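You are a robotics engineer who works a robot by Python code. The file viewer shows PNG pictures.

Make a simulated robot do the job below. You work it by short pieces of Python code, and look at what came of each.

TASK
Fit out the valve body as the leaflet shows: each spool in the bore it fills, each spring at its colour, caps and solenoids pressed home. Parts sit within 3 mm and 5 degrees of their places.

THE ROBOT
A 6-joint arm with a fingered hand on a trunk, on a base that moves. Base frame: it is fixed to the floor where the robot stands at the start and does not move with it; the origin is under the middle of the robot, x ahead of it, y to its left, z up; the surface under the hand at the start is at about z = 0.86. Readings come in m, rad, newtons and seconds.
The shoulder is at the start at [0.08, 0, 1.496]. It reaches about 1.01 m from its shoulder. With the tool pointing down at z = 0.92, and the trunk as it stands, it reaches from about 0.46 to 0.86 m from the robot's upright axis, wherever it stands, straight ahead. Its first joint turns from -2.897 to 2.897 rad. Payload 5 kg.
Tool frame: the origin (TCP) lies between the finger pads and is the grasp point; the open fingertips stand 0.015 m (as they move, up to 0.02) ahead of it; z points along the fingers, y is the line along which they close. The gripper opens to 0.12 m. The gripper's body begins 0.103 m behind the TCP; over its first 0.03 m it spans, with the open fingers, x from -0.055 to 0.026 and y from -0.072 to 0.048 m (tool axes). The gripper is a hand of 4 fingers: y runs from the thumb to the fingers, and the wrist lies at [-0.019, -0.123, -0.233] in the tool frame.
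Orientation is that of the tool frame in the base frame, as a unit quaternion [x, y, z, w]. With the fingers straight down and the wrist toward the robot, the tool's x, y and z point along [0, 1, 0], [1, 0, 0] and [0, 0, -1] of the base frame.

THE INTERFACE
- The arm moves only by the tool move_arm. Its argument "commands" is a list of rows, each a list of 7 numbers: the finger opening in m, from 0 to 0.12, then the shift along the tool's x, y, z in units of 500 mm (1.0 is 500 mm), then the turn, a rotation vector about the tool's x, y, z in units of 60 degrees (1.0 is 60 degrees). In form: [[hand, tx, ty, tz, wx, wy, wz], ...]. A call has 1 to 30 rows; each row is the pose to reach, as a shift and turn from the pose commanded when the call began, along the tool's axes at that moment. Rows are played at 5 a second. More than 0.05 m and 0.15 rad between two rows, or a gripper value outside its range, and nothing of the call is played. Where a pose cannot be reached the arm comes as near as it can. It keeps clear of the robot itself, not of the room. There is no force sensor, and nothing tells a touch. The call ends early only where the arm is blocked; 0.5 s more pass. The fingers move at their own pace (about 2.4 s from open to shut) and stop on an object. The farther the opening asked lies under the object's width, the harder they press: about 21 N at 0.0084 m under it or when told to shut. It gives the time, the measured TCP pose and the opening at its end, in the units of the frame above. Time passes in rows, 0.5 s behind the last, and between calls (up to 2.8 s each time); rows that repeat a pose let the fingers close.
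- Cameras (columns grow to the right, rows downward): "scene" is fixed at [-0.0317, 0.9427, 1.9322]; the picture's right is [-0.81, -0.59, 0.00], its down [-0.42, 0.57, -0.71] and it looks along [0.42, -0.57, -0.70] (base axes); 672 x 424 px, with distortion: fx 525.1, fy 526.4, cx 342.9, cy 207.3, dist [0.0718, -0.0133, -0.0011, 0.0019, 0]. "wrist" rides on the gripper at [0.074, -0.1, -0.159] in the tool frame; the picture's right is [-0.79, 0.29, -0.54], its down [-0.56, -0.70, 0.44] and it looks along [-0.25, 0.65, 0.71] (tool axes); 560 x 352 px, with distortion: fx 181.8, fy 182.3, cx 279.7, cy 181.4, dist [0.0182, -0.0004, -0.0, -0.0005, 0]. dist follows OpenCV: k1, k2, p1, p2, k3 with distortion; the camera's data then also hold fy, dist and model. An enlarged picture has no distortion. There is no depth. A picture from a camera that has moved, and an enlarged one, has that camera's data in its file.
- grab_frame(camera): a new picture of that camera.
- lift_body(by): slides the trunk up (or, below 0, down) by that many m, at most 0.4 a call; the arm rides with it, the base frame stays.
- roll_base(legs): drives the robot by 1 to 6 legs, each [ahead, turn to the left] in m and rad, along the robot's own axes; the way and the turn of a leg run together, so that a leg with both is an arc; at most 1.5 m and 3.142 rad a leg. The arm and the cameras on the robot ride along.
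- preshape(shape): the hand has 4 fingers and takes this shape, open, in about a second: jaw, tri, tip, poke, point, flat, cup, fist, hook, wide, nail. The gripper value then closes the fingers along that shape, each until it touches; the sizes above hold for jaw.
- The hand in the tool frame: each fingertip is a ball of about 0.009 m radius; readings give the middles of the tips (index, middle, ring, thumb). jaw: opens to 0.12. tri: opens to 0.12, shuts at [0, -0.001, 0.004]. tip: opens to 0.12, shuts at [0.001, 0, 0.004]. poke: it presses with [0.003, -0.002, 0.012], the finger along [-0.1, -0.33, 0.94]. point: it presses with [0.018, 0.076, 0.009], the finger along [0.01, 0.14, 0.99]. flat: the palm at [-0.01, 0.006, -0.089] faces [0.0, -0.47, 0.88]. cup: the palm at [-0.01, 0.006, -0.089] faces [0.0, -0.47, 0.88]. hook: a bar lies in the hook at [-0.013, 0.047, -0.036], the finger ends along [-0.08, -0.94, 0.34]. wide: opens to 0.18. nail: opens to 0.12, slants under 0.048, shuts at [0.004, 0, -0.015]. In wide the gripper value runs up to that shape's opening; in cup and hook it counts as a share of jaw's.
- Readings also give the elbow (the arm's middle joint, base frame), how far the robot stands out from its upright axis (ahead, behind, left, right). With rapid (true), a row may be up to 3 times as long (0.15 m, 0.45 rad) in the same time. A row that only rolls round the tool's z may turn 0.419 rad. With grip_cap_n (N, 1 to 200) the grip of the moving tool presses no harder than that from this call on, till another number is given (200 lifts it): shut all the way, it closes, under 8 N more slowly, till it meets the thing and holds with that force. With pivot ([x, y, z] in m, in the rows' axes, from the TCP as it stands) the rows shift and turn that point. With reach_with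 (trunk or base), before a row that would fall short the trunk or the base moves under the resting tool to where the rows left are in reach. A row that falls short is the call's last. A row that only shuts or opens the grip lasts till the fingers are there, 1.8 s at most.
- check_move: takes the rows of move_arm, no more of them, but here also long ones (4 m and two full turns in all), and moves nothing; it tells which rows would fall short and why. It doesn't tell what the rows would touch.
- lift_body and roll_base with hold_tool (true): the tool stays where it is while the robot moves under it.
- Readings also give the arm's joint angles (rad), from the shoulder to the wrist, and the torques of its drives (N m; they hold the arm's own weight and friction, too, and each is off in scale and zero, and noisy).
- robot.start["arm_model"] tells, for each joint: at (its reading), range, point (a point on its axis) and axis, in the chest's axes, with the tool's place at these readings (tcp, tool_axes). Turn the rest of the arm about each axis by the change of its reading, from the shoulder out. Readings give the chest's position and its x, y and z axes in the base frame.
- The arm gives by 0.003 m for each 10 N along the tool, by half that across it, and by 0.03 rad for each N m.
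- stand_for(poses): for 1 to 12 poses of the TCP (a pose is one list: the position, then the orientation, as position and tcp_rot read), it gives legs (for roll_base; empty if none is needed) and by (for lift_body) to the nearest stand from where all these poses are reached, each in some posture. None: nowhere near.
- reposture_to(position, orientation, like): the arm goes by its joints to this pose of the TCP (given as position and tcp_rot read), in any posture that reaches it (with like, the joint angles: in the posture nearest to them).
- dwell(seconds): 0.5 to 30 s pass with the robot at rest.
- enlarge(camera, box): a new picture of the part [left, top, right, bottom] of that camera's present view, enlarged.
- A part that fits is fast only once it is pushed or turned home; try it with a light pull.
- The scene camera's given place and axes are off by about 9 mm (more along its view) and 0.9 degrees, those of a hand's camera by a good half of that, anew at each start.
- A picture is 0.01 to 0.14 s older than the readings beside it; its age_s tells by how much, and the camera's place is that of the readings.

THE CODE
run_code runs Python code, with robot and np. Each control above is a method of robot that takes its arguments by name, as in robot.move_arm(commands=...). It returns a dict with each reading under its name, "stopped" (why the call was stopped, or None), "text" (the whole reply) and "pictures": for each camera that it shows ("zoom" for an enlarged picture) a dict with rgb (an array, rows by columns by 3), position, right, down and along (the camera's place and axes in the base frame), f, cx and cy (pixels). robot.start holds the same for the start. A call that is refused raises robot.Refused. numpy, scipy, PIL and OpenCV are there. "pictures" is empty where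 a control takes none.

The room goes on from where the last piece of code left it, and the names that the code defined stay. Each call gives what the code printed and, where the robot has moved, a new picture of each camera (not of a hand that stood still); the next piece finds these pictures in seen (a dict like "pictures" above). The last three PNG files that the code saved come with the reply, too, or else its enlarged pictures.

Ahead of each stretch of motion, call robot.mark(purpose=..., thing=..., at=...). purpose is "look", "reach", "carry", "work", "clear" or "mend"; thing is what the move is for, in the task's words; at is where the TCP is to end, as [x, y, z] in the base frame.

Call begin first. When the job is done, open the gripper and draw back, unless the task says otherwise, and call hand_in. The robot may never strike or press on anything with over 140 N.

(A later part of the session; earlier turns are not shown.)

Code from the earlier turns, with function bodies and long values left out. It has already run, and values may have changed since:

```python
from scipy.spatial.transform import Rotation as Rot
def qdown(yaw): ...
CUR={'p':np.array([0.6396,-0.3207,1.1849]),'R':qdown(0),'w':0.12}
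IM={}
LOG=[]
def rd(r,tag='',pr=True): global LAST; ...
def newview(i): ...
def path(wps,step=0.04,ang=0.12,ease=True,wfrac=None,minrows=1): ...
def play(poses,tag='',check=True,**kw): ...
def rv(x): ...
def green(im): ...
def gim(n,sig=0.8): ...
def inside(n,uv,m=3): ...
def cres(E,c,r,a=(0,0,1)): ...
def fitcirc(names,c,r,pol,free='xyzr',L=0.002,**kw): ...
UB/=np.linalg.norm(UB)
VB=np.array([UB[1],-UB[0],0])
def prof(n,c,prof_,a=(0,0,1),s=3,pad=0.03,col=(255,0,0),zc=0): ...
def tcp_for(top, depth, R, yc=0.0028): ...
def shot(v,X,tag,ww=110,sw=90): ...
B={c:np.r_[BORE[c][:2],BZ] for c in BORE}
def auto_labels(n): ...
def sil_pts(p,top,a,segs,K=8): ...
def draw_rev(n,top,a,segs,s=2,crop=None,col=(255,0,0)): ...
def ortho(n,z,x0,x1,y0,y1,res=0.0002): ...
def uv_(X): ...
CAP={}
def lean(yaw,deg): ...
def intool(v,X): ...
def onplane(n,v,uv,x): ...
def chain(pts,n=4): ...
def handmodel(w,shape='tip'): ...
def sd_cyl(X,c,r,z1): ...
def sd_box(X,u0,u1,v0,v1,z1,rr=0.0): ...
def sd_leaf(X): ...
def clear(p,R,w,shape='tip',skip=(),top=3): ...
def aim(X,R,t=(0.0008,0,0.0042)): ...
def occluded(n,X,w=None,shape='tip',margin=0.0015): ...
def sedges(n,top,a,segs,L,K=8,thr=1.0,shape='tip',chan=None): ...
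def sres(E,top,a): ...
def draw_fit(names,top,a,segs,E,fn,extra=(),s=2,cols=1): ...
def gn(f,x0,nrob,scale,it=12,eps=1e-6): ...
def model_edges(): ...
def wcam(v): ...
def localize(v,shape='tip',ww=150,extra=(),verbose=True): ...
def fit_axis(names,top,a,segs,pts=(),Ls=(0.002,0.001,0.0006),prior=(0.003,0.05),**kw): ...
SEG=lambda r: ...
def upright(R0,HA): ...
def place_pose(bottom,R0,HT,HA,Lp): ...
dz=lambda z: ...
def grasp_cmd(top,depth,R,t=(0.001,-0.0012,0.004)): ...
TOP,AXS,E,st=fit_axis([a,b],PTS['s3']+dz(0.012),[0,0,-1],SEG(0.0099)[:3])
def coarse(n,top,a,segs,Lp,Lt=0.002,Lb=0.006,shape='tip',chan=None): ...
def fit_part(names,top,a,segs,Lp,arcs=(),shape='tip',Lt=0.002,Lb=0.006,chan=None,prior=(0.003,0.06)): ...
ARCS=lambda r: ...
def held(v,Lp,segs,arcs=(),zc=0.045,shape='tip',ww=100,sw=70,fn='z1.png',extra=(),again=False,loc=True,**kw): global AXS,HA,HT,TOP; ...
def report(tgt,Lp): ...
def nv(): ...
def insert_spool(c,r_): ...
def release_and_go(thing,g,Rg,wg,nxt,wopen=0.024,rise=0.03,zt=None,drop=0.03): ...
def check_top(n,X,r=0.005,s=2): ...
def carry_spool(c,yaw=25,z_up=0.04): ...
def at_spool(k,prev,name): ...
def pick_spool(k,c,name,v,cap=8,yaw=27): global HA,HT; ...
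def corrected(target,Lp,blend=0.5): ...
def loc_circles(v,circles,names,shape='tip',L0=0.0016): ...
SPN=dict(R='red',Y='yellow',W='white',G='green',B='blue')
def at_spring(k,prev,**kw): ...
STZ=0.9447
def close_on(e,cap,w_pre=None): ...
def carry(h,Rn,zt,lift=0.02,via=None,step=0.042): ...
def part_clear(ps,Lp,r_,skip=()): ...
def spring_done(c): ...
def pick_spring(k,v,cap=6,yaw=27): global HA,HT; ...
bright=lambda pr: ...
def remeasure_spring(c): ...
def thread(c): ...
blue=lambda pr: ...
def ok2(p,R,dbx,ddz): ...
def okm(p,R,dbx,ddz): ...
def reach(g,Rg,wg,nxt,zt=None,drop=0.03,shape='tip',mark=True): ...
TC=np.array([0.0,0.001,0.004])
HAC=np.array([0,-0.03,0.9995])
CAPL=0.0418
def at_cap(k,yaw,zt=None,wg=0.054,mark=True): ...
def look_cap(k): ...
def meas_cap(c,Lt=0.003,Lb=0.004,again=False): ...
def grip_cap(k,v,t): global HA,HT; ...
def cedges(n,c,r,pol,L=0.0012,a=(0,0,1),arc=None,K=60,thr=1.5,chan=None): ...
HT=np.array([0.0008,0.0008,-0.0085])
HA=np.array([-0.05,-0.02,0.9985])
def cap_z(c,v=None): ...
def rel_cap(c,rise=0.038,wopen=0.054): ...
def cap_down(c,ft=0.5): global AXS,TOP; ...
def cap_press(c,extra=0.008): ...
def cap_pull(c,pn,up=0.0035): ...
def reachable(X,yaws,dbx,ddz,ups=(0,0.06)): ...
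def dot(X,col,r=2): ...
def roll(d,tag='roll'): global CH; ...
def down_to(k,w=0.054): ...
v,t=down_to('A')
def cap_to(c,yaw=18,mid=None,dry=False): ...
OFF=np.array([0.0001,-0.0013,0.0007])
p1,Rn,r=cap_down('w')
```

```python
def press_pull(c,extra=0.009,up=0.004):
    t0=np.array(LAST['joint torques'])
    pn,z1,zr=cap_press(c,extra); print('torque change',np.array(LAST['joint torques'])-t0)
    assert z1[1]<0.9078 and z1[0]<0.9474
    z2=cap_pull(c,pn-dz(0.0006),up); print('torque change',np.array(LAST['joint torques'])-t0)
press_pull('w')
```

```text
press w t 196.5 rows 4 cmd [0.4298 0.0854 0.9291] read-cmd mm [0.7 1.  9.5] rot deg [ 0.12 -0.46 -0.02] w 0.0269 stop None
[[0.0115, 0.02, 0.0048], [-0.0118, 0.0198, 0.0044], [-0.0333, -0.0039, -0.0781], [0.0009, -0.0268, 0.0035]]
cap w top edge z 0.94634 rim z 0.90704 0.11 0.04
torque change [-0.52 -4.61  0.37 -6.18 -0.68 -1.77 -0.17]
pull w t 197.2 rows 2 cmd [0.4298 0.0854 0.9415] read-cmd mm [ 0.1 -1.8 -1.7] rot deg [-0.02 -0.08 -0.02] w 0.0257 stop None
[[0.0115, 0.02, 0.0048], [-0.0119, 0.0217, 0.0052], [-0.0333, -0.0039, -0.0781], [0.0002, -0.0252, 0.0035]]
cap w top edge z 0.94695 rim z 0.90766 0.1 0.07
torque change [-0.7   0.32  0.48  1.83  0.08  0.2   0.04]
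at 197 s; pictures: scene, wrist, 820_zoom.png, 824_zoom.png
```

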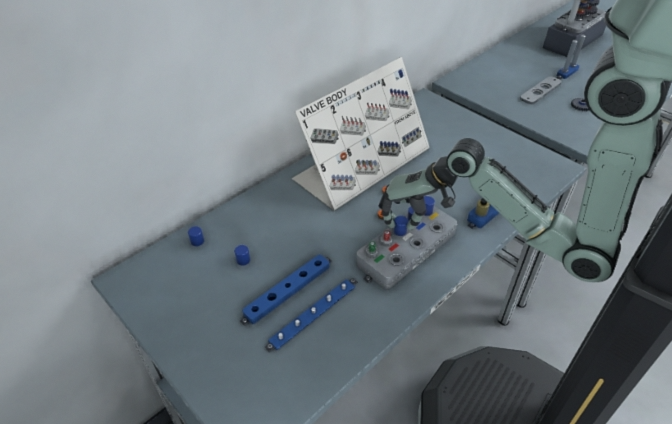

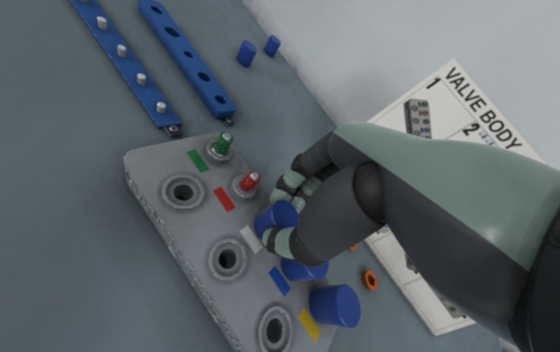

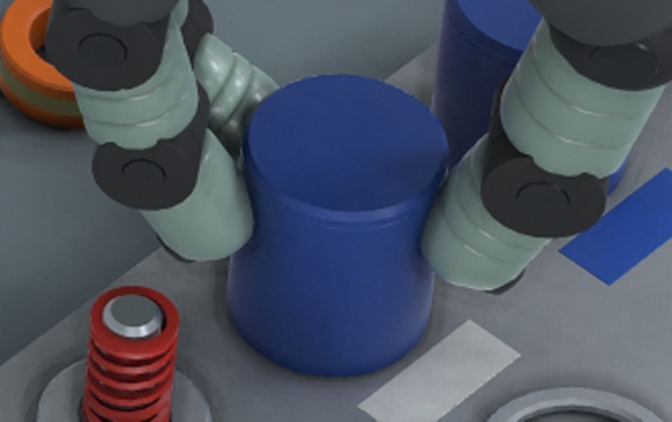

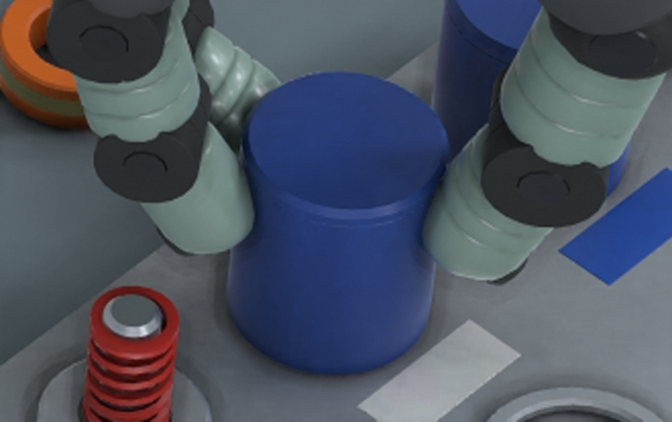

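```python
rel_cap('w')
v,t=at_cap('E',22,zt=0.992)
cap_z('w')
```

```text
release t 199.4 rows 4 cmd [0.4298 0.0854 0.9795] read-cmd mm [-1.6 -1.  -0.2] rot deg [-0.02 -0.08 -0.02] w 0.0543 stop None
[(9.7, 'middle', 'capE'), (9.7, 'middle', 'capE'), (11.3, 'thumb', 'capE')]
at cap t 202.5 rows 14 cmd [0.7169 0.383  0.8938] read-cmd mm [ 1.2 -1.2  1.3] rot deg [-0.14  0.29 -0.14] w 0.0543 stop None
[[0.0109, 0.0354, 0.005], [-0.0105, 0.0356, 0.0051], [-0.0332, -0.0092, -0.0647], [-0.0002, -0.0372, 0.0033]] cap in tool by readings [0.0008 0.0001 0.0042] by picture [-0.      0.0015  0.0053] (14, 13, 0.05, [np.float64(2.77)])
Traceback (most recent call last):
  File "code110", line 3, in <module>
    cap_z('w')
    ~~~~~^^^^^
  File "code90", line 9, in cap_z
    print('cap',c,'top edge z',round(x[2],5),'rim z',round(x2[2],5),round(e,2),round(e2,2)); return x[2],x2[2]
                                     ~^^^
TypeError: 'NoneType' object is not subscriptable
at 203 s; pictures: scene, wrist, z1.png
```

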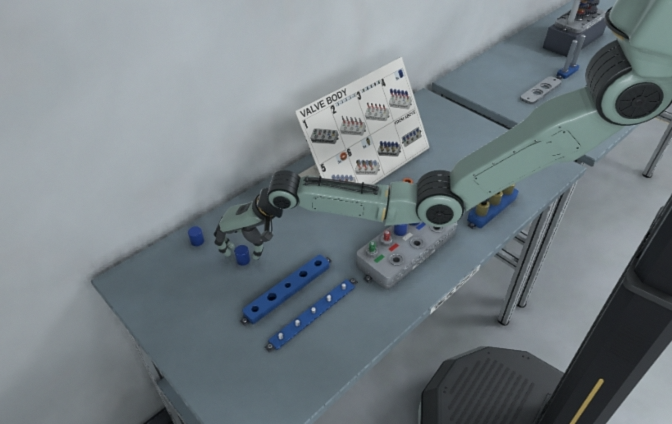

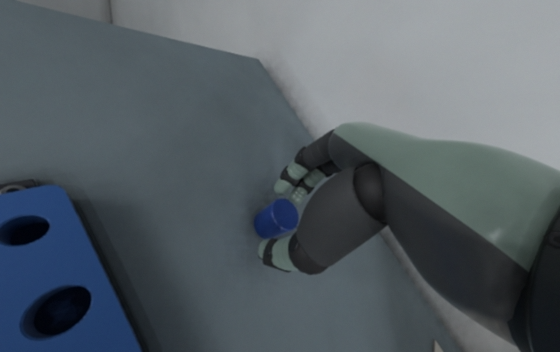

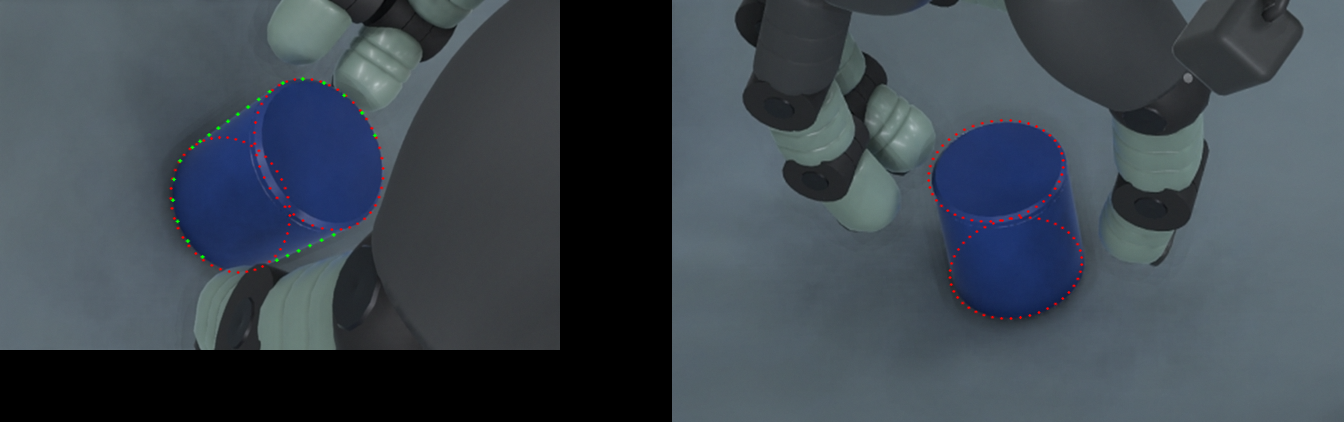

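```python
grip_cap('E',v,t)
HA=np.array([-0.035,-0.012,1.0]); HA/=np.linalg.norm(HA); HT=HT+[0,-0.0022,0]; print(HAC,HT)
e=cap_to('r')
```

```text
close t 204.2 rows 2 cmd [0.7173 0.3832 0.8924] read-cmd mm [-0.  -2.   1.8] rot deg [-0.2   0.19 -0.14] w 0.0275 stop None
[[0.0123, 0.0204, 0.0049], [-0.0114, 0.0213, 0.0052], [-0.0331, -0.0079, -0.066], [-0.0003, -0.0289, 0.0022]]
[ 0.     -0.03    0.9995] [ 0.    -0.001 -0.008]
[(17.9, 'capw'), (21.1, 'bossw'), (21.6, 'bossg'), (28.3, 'springg')] [(20.8, 'thumb', 'capw'), (21.8, 'thumb', 'capw'), (23.5, 'thumb', 'table')]
leaflet 147.3
hover r t 208.0 rows 17 cmd [0.4375 0.1389 0.9556] read-cmd mm [-0.1 -0.4  0.3] rot deg [-0.15  0.02  0.14] w 0.0235 stop None
[[0.0109, 0.0195, 0.0049], [-0.0113, 0.0201, 0.0048], [-0.0331, -0.0049, -0.0775], [-0.001, -0.0266, 0.0038]]
loc 64 n 467 med px 0.18 dv [ 0.4 -0.3  0.3  0.6 -0.  -1.1] tool-cmd mm [ 0.2 -1.5  1.1] deg [-0.1  -0.03  0.07]
fit (15, 28, 0.06, [np.float64(2.82), np.float64(2.56)]) moved mm [-2.2  0.3  0.2] [-1.3  0.5  0.3] HT [ 0.001  -0.003  -0.0082] HA [-0.0378  0.0104  0.9992]
bottom - target mm [-1.18  0.19  4.63] tilt [1.29 0.14]
at 208 s; pictures: scene, wrist, z1.png
```

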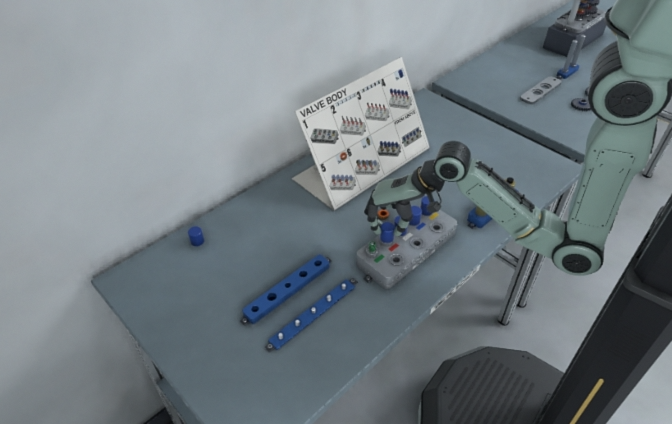

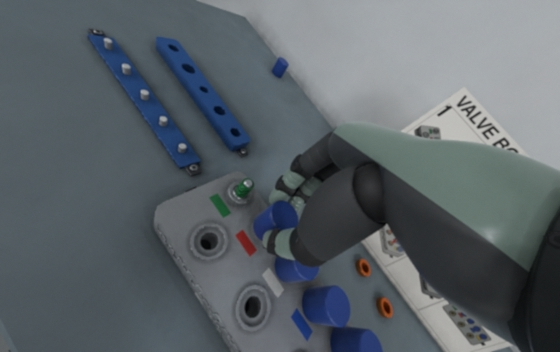

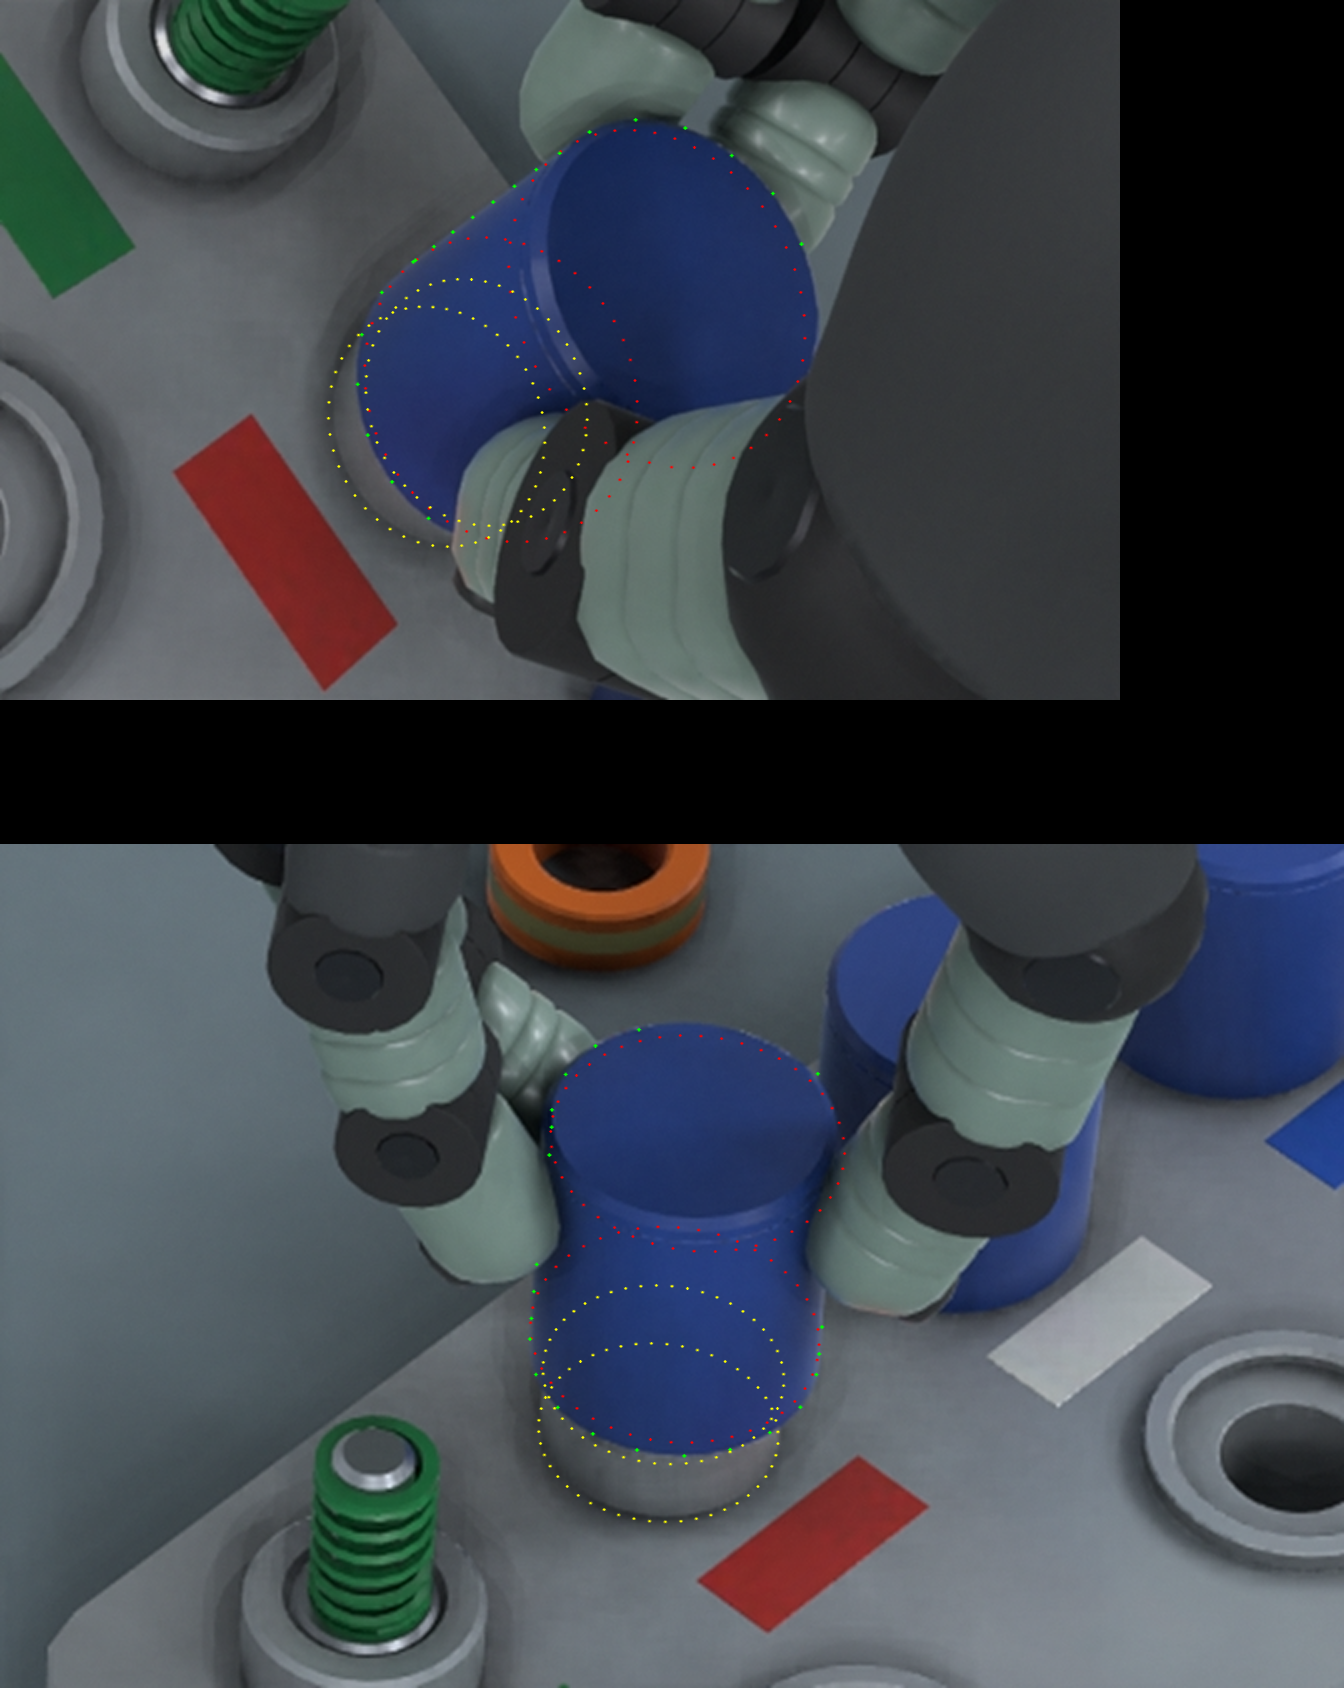

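```python
p1,Rn,r=cap_down('r')
e=meas_cap('r')
if e[2]<-0.006 and np.linalg.norm(e[:2])<0.0012: press_pull('r',up=0.0055)
```

```text
lower r t 209.1 rows 4 cmd [0.4391 0.1386 0.9432] read-cmd mm [-0.3 -0.2 -0.7] rot deg [-0.38 -0.27  0.15] w 0.0235 stop None
[[0.0109, 0.0195, 0.0049], [-0.0113, 0.0201, 0.0048], [-0.0331, -0.0049, -0.0775], [-0.001, -0.0266, 0.0038]]
loc 65 n 441 med px 0.19 dv [ 0.6 -0.5  1.7  0.4  0.4 -0.9] tool-cmd mm [-0.2 -1.5  0.9] deg [-0.32 -0.27  0.08]
fit (15, 29, 0.05, [np.float64(2.81), np.float64(2.17)]) moved mm [ 0.  -0.  -0.2] [ 0.1 -0.  -0.2] HT [ 0.001  -0.003  -0.0081] HA [-0.0387  0.0135  0.9992]
bottom - target mm [-0.05 -0.23 -8.15] tilt [ 1.07 -0.14]
press r t 210.0 rows 4 cmd [0.4391 0.1386 0.9305] read-cmd mm [-1.  -0.8  9.2] rot deg [ 0.03 -0.28  0.08] w 0.0246 stop None
[[0.0115, 0.0192, 0.0055], [-0.0125, 0.0195, 0.0046], [-0.0331, -0.0049, -0.0775], [0.0001, -0.0259, 0.0038]]
cap r top edge z 0.94676 rim z 0.90751 0.07 0.04
torque change [-0.76 -6.18 -0.38 -6.19 -0.41 -1.51 -0.18]
pull r t 210.9 rows 2 cmd [0.4391 0.1386 0.9444] read-cmd mm [-1.3 -1.4  1.9] rot deg [-0.02  0.04 -0.01] w 0.0236 stop None
[[0.0115, 0.0192, 0.0055], [-0.0125, 0.0195, 0.0046], [-0.0331, -0.0049, -0.0775], [0.0001, -0.0261, 0.0036]]
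Traceback (most recent call last):
  File "code112", line 3, in <module>
    if e[2]<-0.006 and np.linalg.norm(e[:2])<0.0012: press_pull('r',up=0.0055)
                                                     ~~~~~~~~~~^^^^^^^^^^^^^^^
  File "code109", line 5, in press_pull
    z2=cap_pull(c,pn-dz(0.0006),up); print('torque change',np.array(LAST['joint torques'])-t0)
  File "code97", line 9, in cap_pull
    v=nv(); newview(v); return cap_z(c)
                               ~~~~~^^^
  File "code90", line 9, in cap_z
    print('cap',c,'top edge z',round(x[2],5),'rim z',round(x2[2],5),round(e,2),round(e2,2)); return x[2],x2[2]
                                     ~^^^
TypeError: 'NoneType' object is not subscriptable
at 211 s; pictures: scene, wrist, z1.png
```

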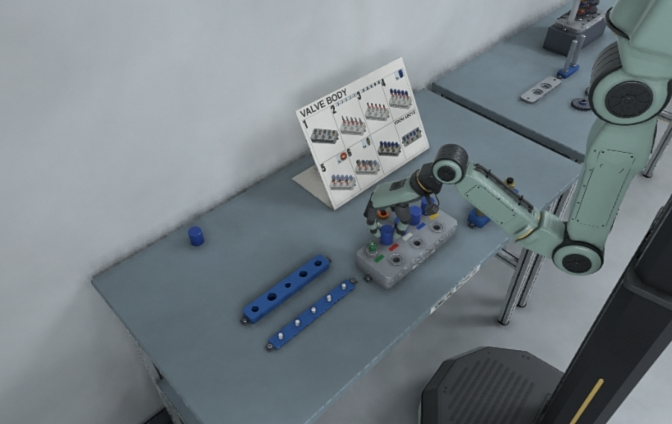

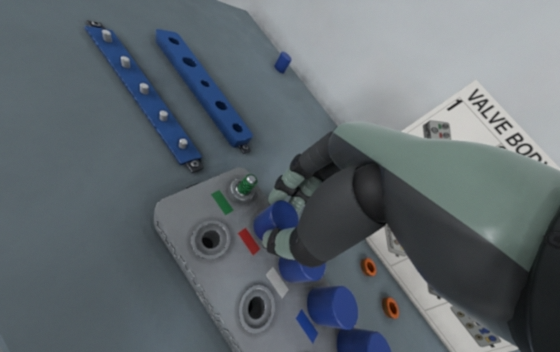

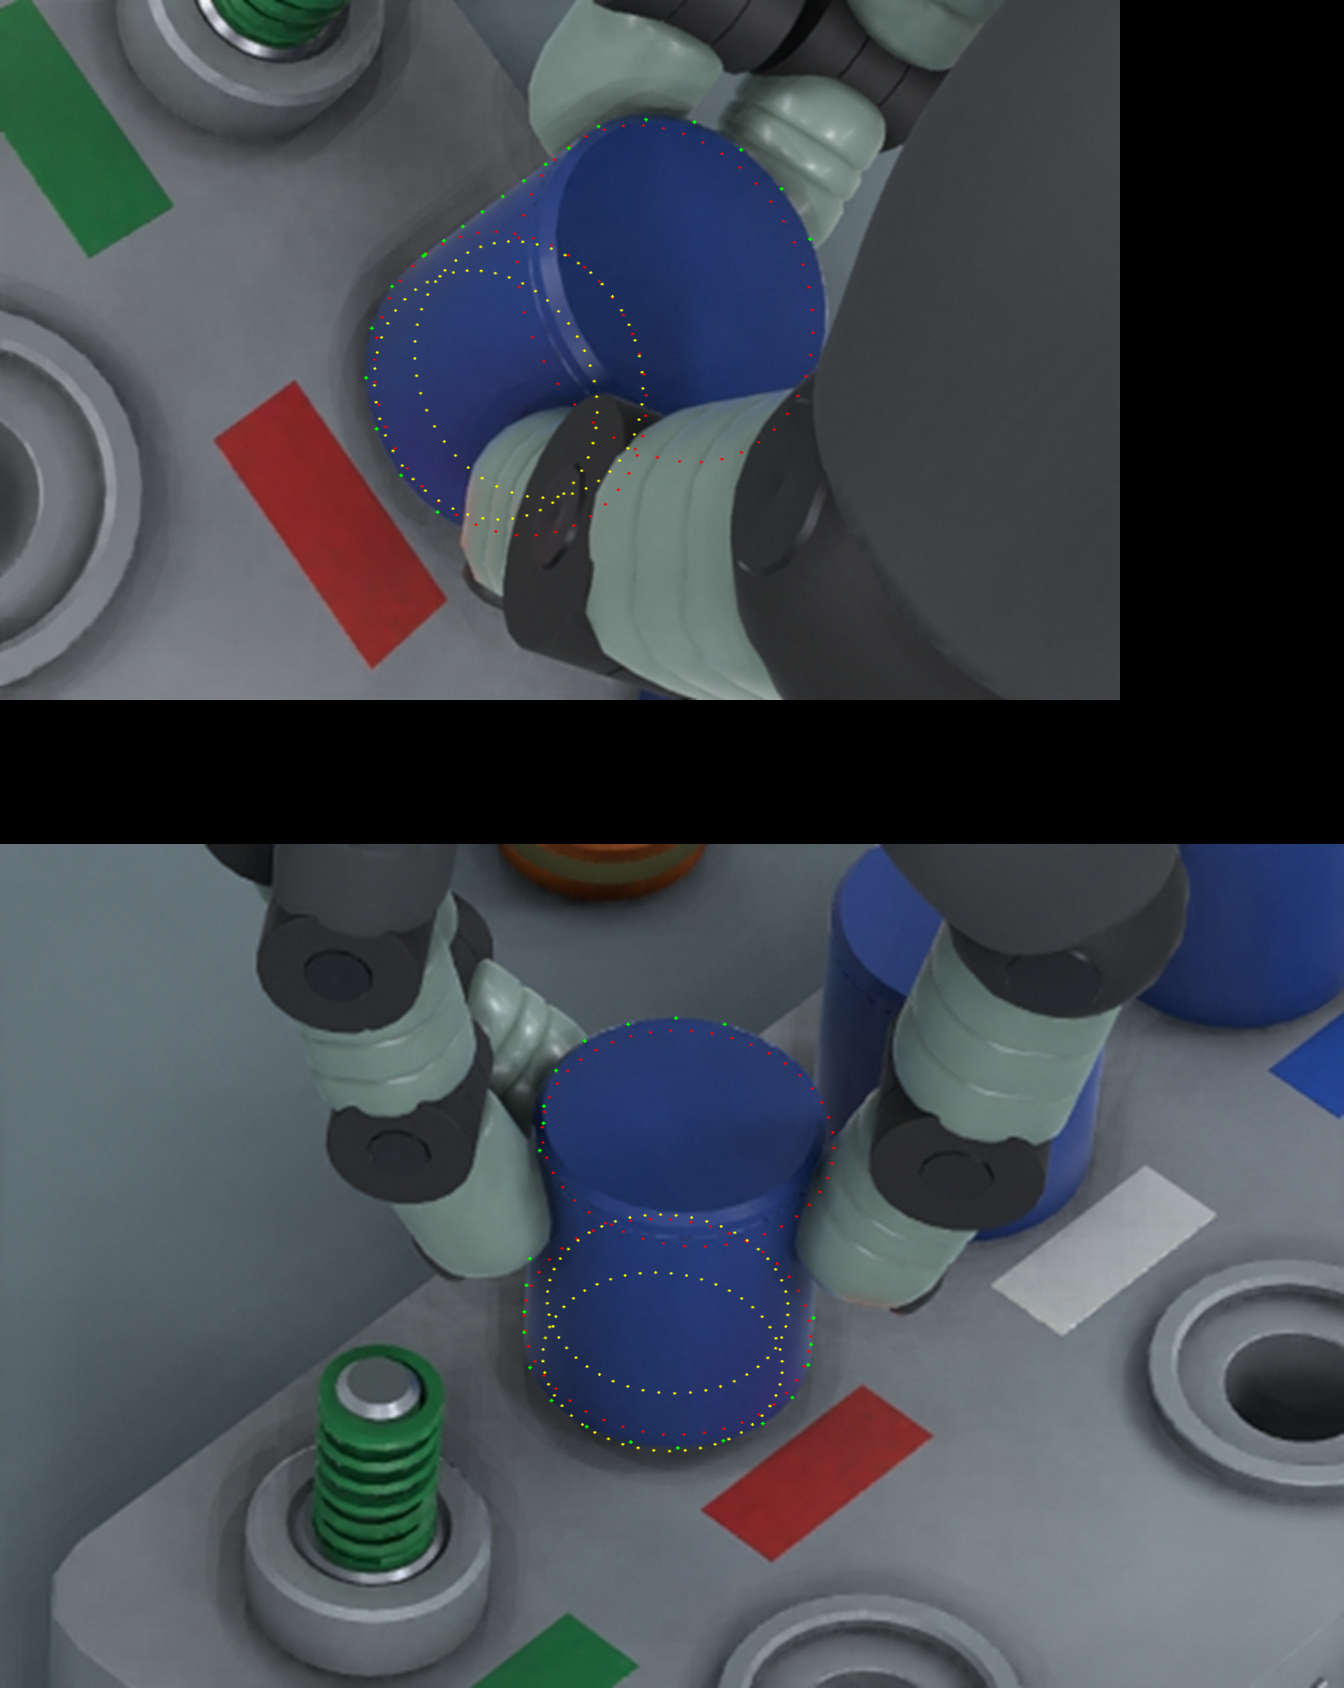

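```python
e=meas_cap('r')
for tag,r in LOG[-14:]:
    print(f"{tag:14s}",r.get('time'),r.get('position'),r.get('joint torques'),r.get('width'))
print([n for n in IM if '_cz' in n])
```

```text
loc 68 n 449 med px 0.2 dv [0.9 0.1 0.  0.3 0.  0.4] tool-cmd mm [-0.2 -1.3  1.8] deg [-0.06 -0.02  0.06]
fit (15, 27, 0.05, [np.float64(2.78), np.float64(2.17)]) moved mm [-0.3  0.   0.4] [0.3 0.1 0.4] HT [ 0.0011 -0.0032 -0.0085] HA [-0.042   0.0268  0.9988]
bottom - target mm [ 0.06  0.21 -5.54] tilt [1.61 0.18]
roll           187.3 [0.8334, 0.1977, 0.9605] [-1.67, 29.95, -0.4, 9.61, 0.25, 1.2, 0.04] 0.0539
at cap         188.7 [0.835, 0.1942, 0.894] [-1.84, 29.67, 0.09, 10.11, 0.41, 1.2, 0.09] 0.0539
close          190.4 [0.836, 0.1963, 0.8946] [-2.39, 30.17, 0.17, 9.44, 0.34, 1.16, -0.03] 0.0288
hover w        194.5 [0.4272, 0.0836, 0.9593] [-1.37, 5.48, -0.04, 9.5, 0.58, 1.27, -0.02] 0.0281
lower w        195.7 [0.4301, 0.0833, 0.9447] [-1.61, 5.54, -0.45, 8.57, 0.43, 1.15, 0.03] 0.028
press w        196.5 [0.4305, 0.0864, 0.9386] [-2.13, 0.93, -0.08, 2.39, -0.25, -0.62, -0.14] 0.0269
pull w         197.2 [0.4299, 0.0836, 0.9398] [-2.31, 5.86, 0.03, 10.4, 0.51, 1.35, 0.07] 0.0257
release        199.4 [0.4282, 0.0844, 0.9793] [-1.98, 6.64, -0.13, 8.77, 0.48, 0.97, -0.08] 0.0543
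at cap         202.5 [0.7181, 0.3818, 0.8951] [-2.77, 28.08, 0.01, 10.44, -0.08, 1.4, 0.05] 0.0543
close          204.2 [0.7173, 0.3812, 0.8942] [-1.93, 27.54, -0.52, 9.59, 0.0, 1.3, 0.11] 0.0275
hover r        208.0 [0.4374, 0.1385, 0.9559] [-2.19, 6.72, 0.61, 9.64, 0.32, 1.19, 0.12] 0.0235
lower r        209.1 [0.4388, 0.1384, 0.9425] [-1.67, 6.98, 0.38, 9.29, 0.28, 1.15, -0.01] 0.0235
press r        210.0 [0.4381, 0.1378, 0.9397] [-2.43, 0.8, 0.0, 3.1, -0.13, -0.36, -0.19] 0.0246
pull r         210.9 [0.4378, 0.1372, 0.9463] [-1.16, 7.94, 0.09, 9.09, 0.3, 1.13, 0.0] 0.0236
['s51_czy268', 's51_czy269', 's55_czb281', 's56_czb282', 's57_czb284', 's57_czy285', 's61_czw299', 's62_czw300', 's63_czw303', 's66_czr314', 's67_czr315']
at 211 s; pictures: z1.png
```

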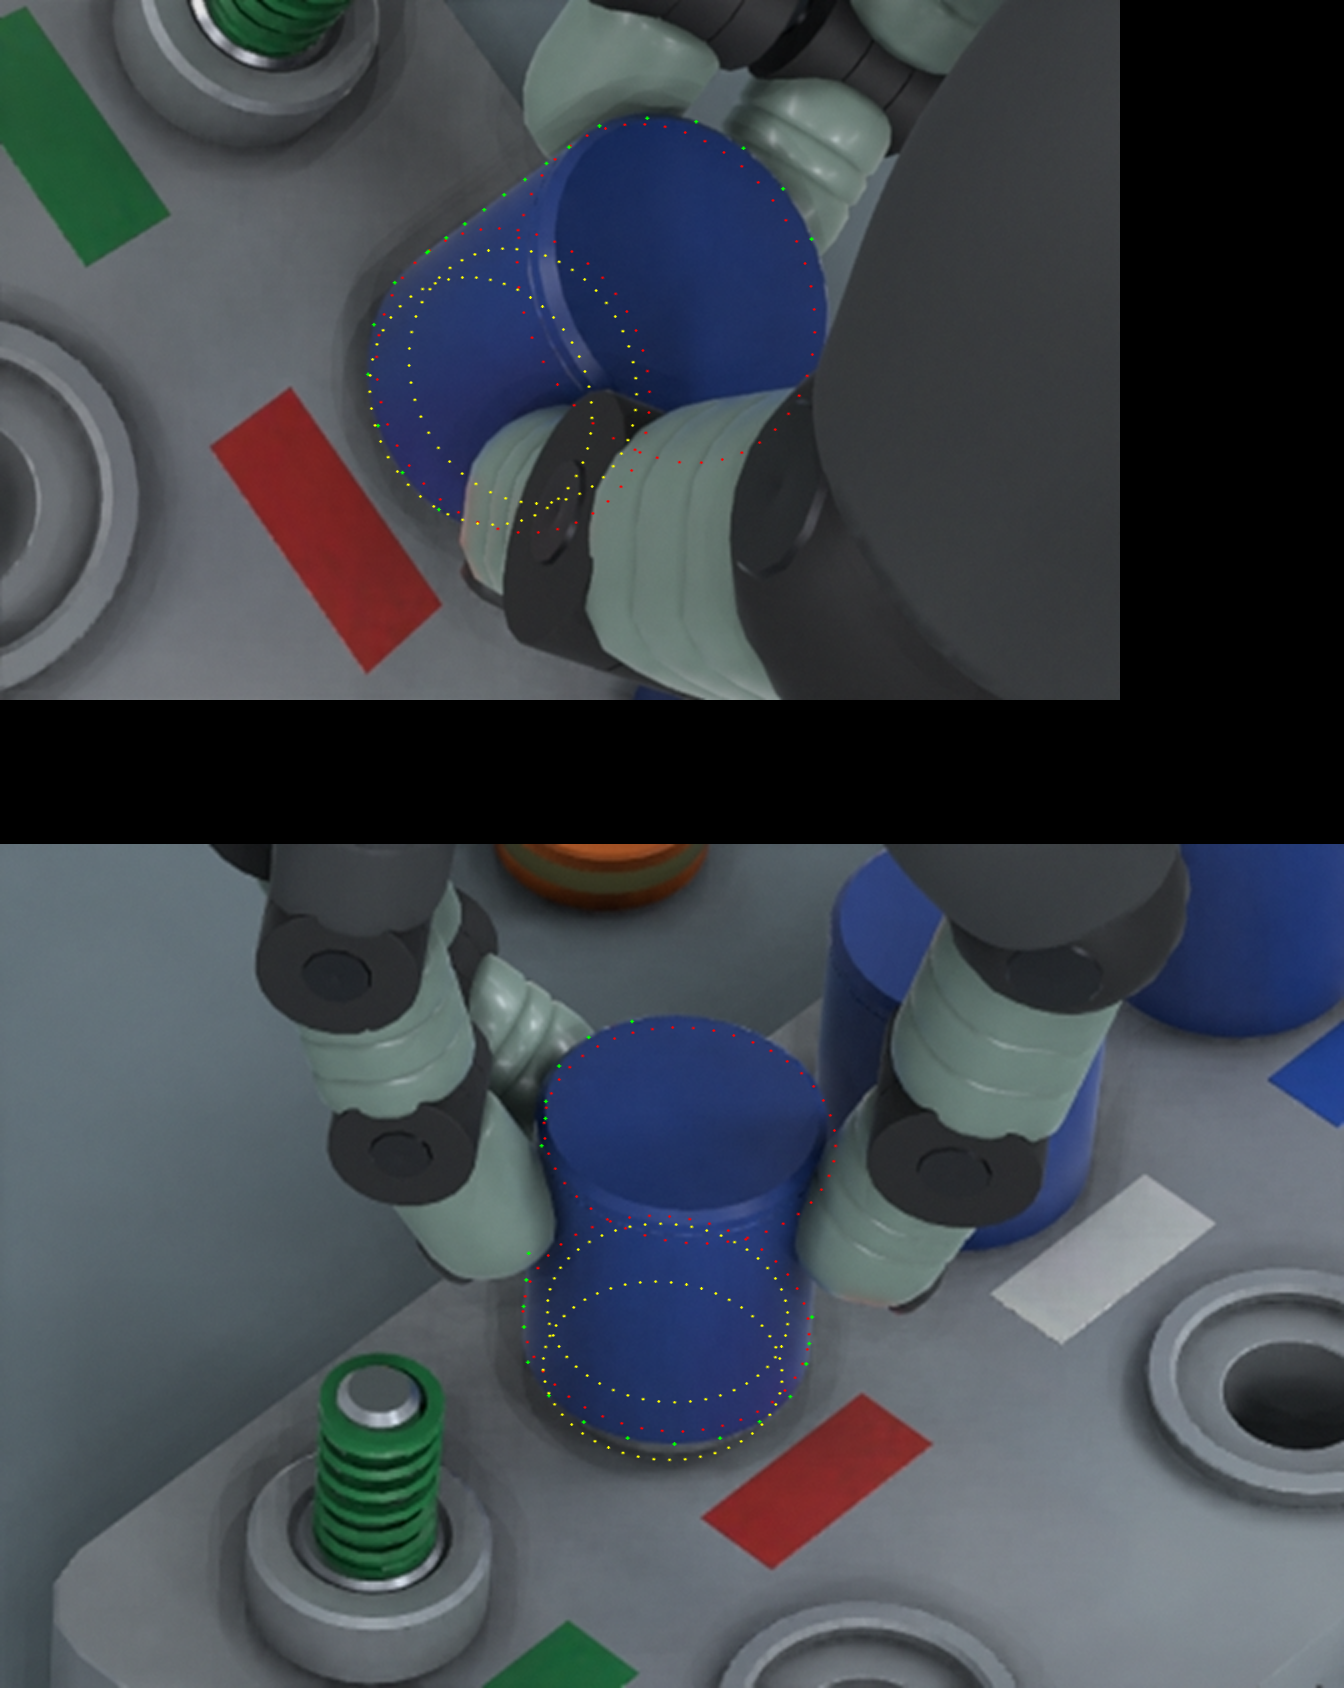

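```python
t0=np.array(LAST['joint torques'])
bot=TOP+AXS*CAPL; d=bot[2]-(B['r'][2]-0.0118); p0=CUR['p'].copy(); R=CUR['R']; pn=p0-dz(d); extra=0.014
robot.mark(purpose='mend',thing='press the cap home again',at=pn.tolist())
r=play([(p0-dz(a),R,0) for a in(d,d+extra*0.6,d+extra,d+extra)],'press r',grip_cap_n=30); print(r['fingertips'],np.array(r['joint torques'])-t0)
v=nv(); newview(v); cap_z('r'); print(pn)
meas_cap('r')
```

```text
press r t 211.8 rows 4 cmd [0.4391 0.1386 0.9241] read-cmd mm [ 1.2  1.2 14.3] rot deg [ 0.24 -0.58  0.14] w 0.0252 stop None
[[0.0119, 0.0175, 0.005], [-0.0125, 0.019, 0.0041], [-0.0331, -0.0049, -0.0775], [0.0002, -0.0269, 0.0031]] [ -0.21 -10.87  -0.6  -10.87  -0.85  -2.56  -0.35]
cap r top edge z 0.94632 rim z 0.90708 0.05 0.1
[0.4391 0.1386 0.9381]
loc 70 n 449 med px 0.2 dv [-0.6 -1.3  0.3  0.2  0.3 -0.2] tool-cmd mm [ 0.2 -0.8 14.1] deg [ 0.18 -0.52  0.08]
fit (13, 29, 0.05, [np.float64(2.72), np.float64(2.15)]) moved mm [-0.7 -0.   2.3] [-0.5 -0.6  2.3] HT [ 0.0014 -0.0039 -0.0108] HA [-0.0571  0.0283  0.998 ]
bottom - target mm [  0.32   0.19 -11.26] tilt [ 2.46 -0.38]
at 212 s; pictures: scene, wrist, z1.png
```

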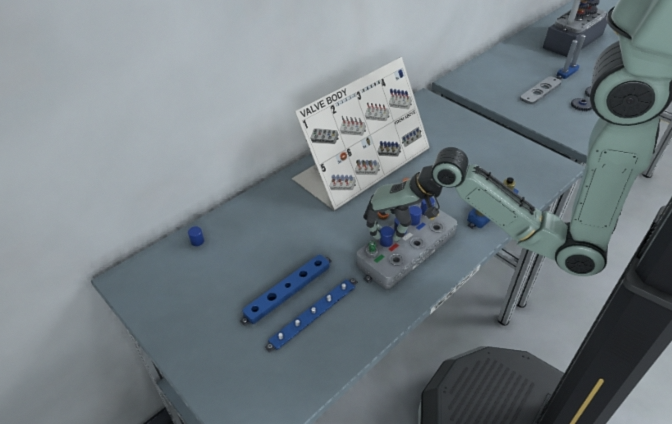

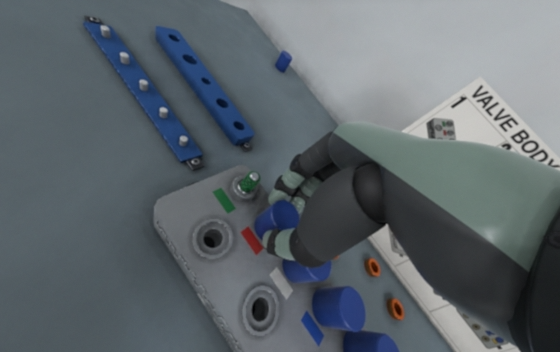

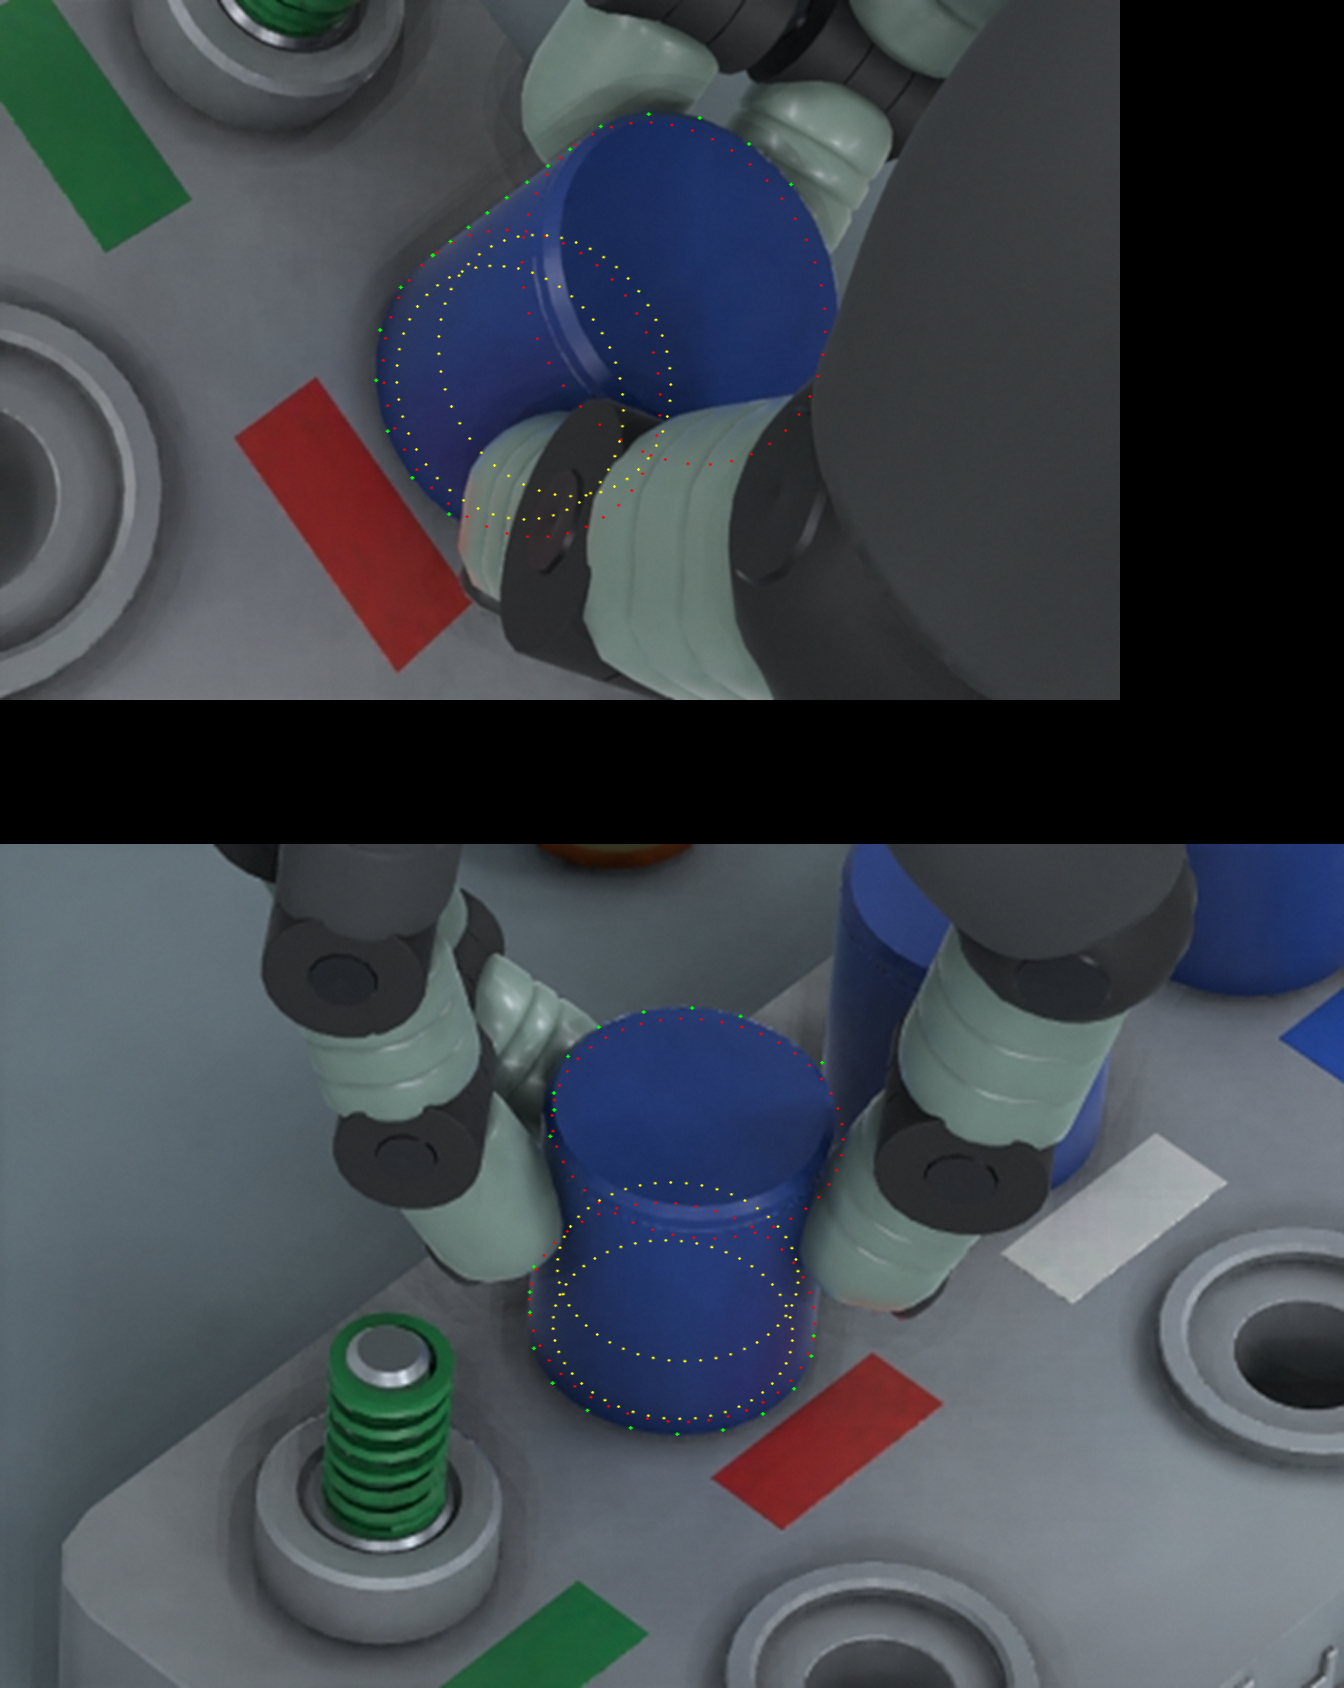

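```python
robot.mark(purpose='work',thing='try the cap with a light pull',at=[0.4391,0.1386,0.9405])
xy=CUR['p'][:2].copy(); R=CUR['R']
r=play([(np.r_[xy,z],R,0) for z in(0.935,0.939,0.9418)],'pull r'); print(r['fingertips'],np.array(r['joint torques'])-t0)
v=nv(); newview(v); localize(v,'tri'); cap_z('r')
```

```text
pull r t 212.8 rows 3 cmd [0.4391 0.1386 0.9418] read-cmd mm [ 0.1  0.1 -0.9] rot deg [-0.13  0.26  0.09] w 0.0237 stop None
[[0.0119, 0.0193, 0.0049], [-0.0121, 0.0191, 0.0046], [-0.0331, -0.0049, -0.0775], [0.0006, -0.0266, 0.0037]] [-1.42  2.59 -0.13  3.84  0.    0.8   0.15]
loc 71 n 443 med px 0.19 dv [-0.  -0.5  0.3  0.2 -0.   0. ] tool-cmd mm [-0.2 -1.2 -1. ] deg [-0.11  0.22  0.07]
cap r top edge z 0.94689 rim z 0.9076 0.08 0.04
at 213 s; pictures: scene, wrist, 884_zoom.png, 885_zoom.png, 886_zoom.png
```

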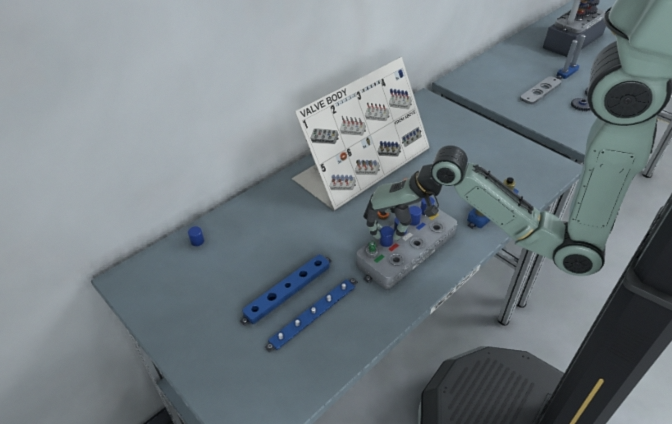

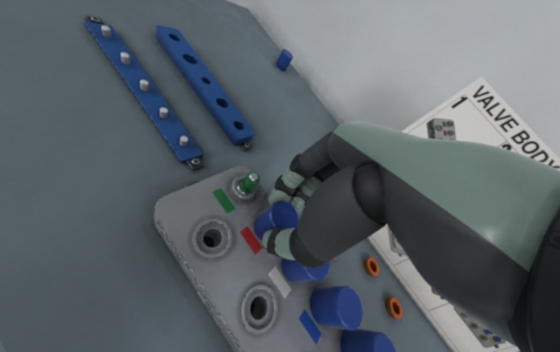

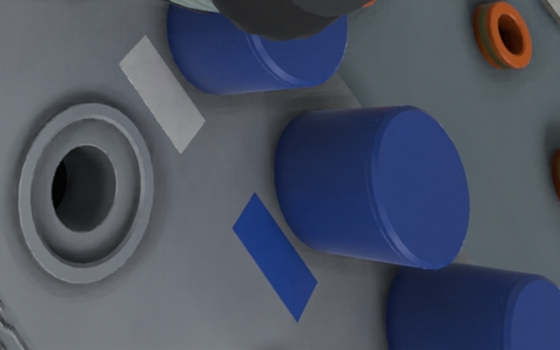

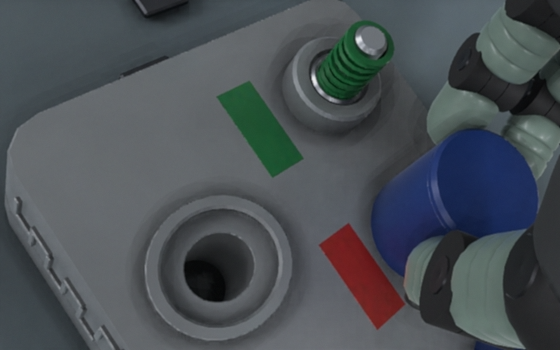

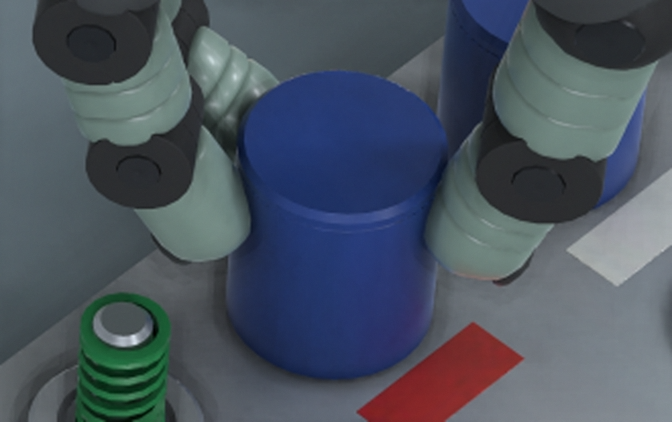

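```python
RB=upright(qdown(20),HAC); gB=aim(CAP['B']-dz(0.012),RB,TC)-OFF
DB=0.112; pre=gB-[DB,0,0]+dz(0.065)
print(okm(pre,RB,0,0)[0],okm(gB,RB,DB,0),ok2(gB,RB,DB,0))
assert okm(gB-dz(0.003),RB,DB,0)[0]
rel_cap('r')
p0=CUR['p'].copy(); d=pre-p0; d[2]=0; d/=np.linalg.norm(d); a=p0+d*0.03; a[2]=0.992; m=p0+d*0.15; m[2]=0.99
ps=path([(a,CUR['R'],0.054,0.04),(m,RB,0.054,0.045),(pre,RB,0.054,0.045)])
cl=sorted([clear(p+OFF,R,w,'tri',top=1)[0] for p,R,w in ps])[:3]; print(cl); assert cl[0][0]>8
robot.mark(purpose='reach',thing='cap',at=gB.tolist())
play(ps,'toward cap')
roll(DB)
v=nv(); newview(v); print(intool(v,CAP['B']))
```

```text
True (np.True_, array([-0.5561,  0.8213,  0.    ,  0.6718, -0.174 , -0.8356,  0.28  ])) True
release t 215.3 rows 4 cmd [0.4391 0.1386 0.9798] read-cmd mm [-0.7 -1.6  0.6] rot deg [-0.11  0.1  -0.01] w 0.0539 stop None
[(25.1, 'thumb', 'capr'), (30.8, 'thumb', 'capr'), (41.4, 'thumb', 'stemg')]
toward cap t 218.1 rows 11 cmd [0.7498 0.4113 0.9588] read-cmd mm [-1.4 -1.4  1. ] rot deg [-0.33  0.18 -0.21] w 0.0539 stop None
roll t 219.7 p [0.8611, 0.4095, 0.9567] q [0.576, 0.818, 0.01, 0.009] w 0.0539 stop None base [0.1056, 0.0021, 0.002] chest [0.1061, -0.0003, 1.4365]
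tcp moved [ 0.1127 -0.0004 -0.0031] base moved [0.113  0.0005] -0.001
[0.0011 0.0009 0.0549]
at 220 s; pictures: scene, wrist
```

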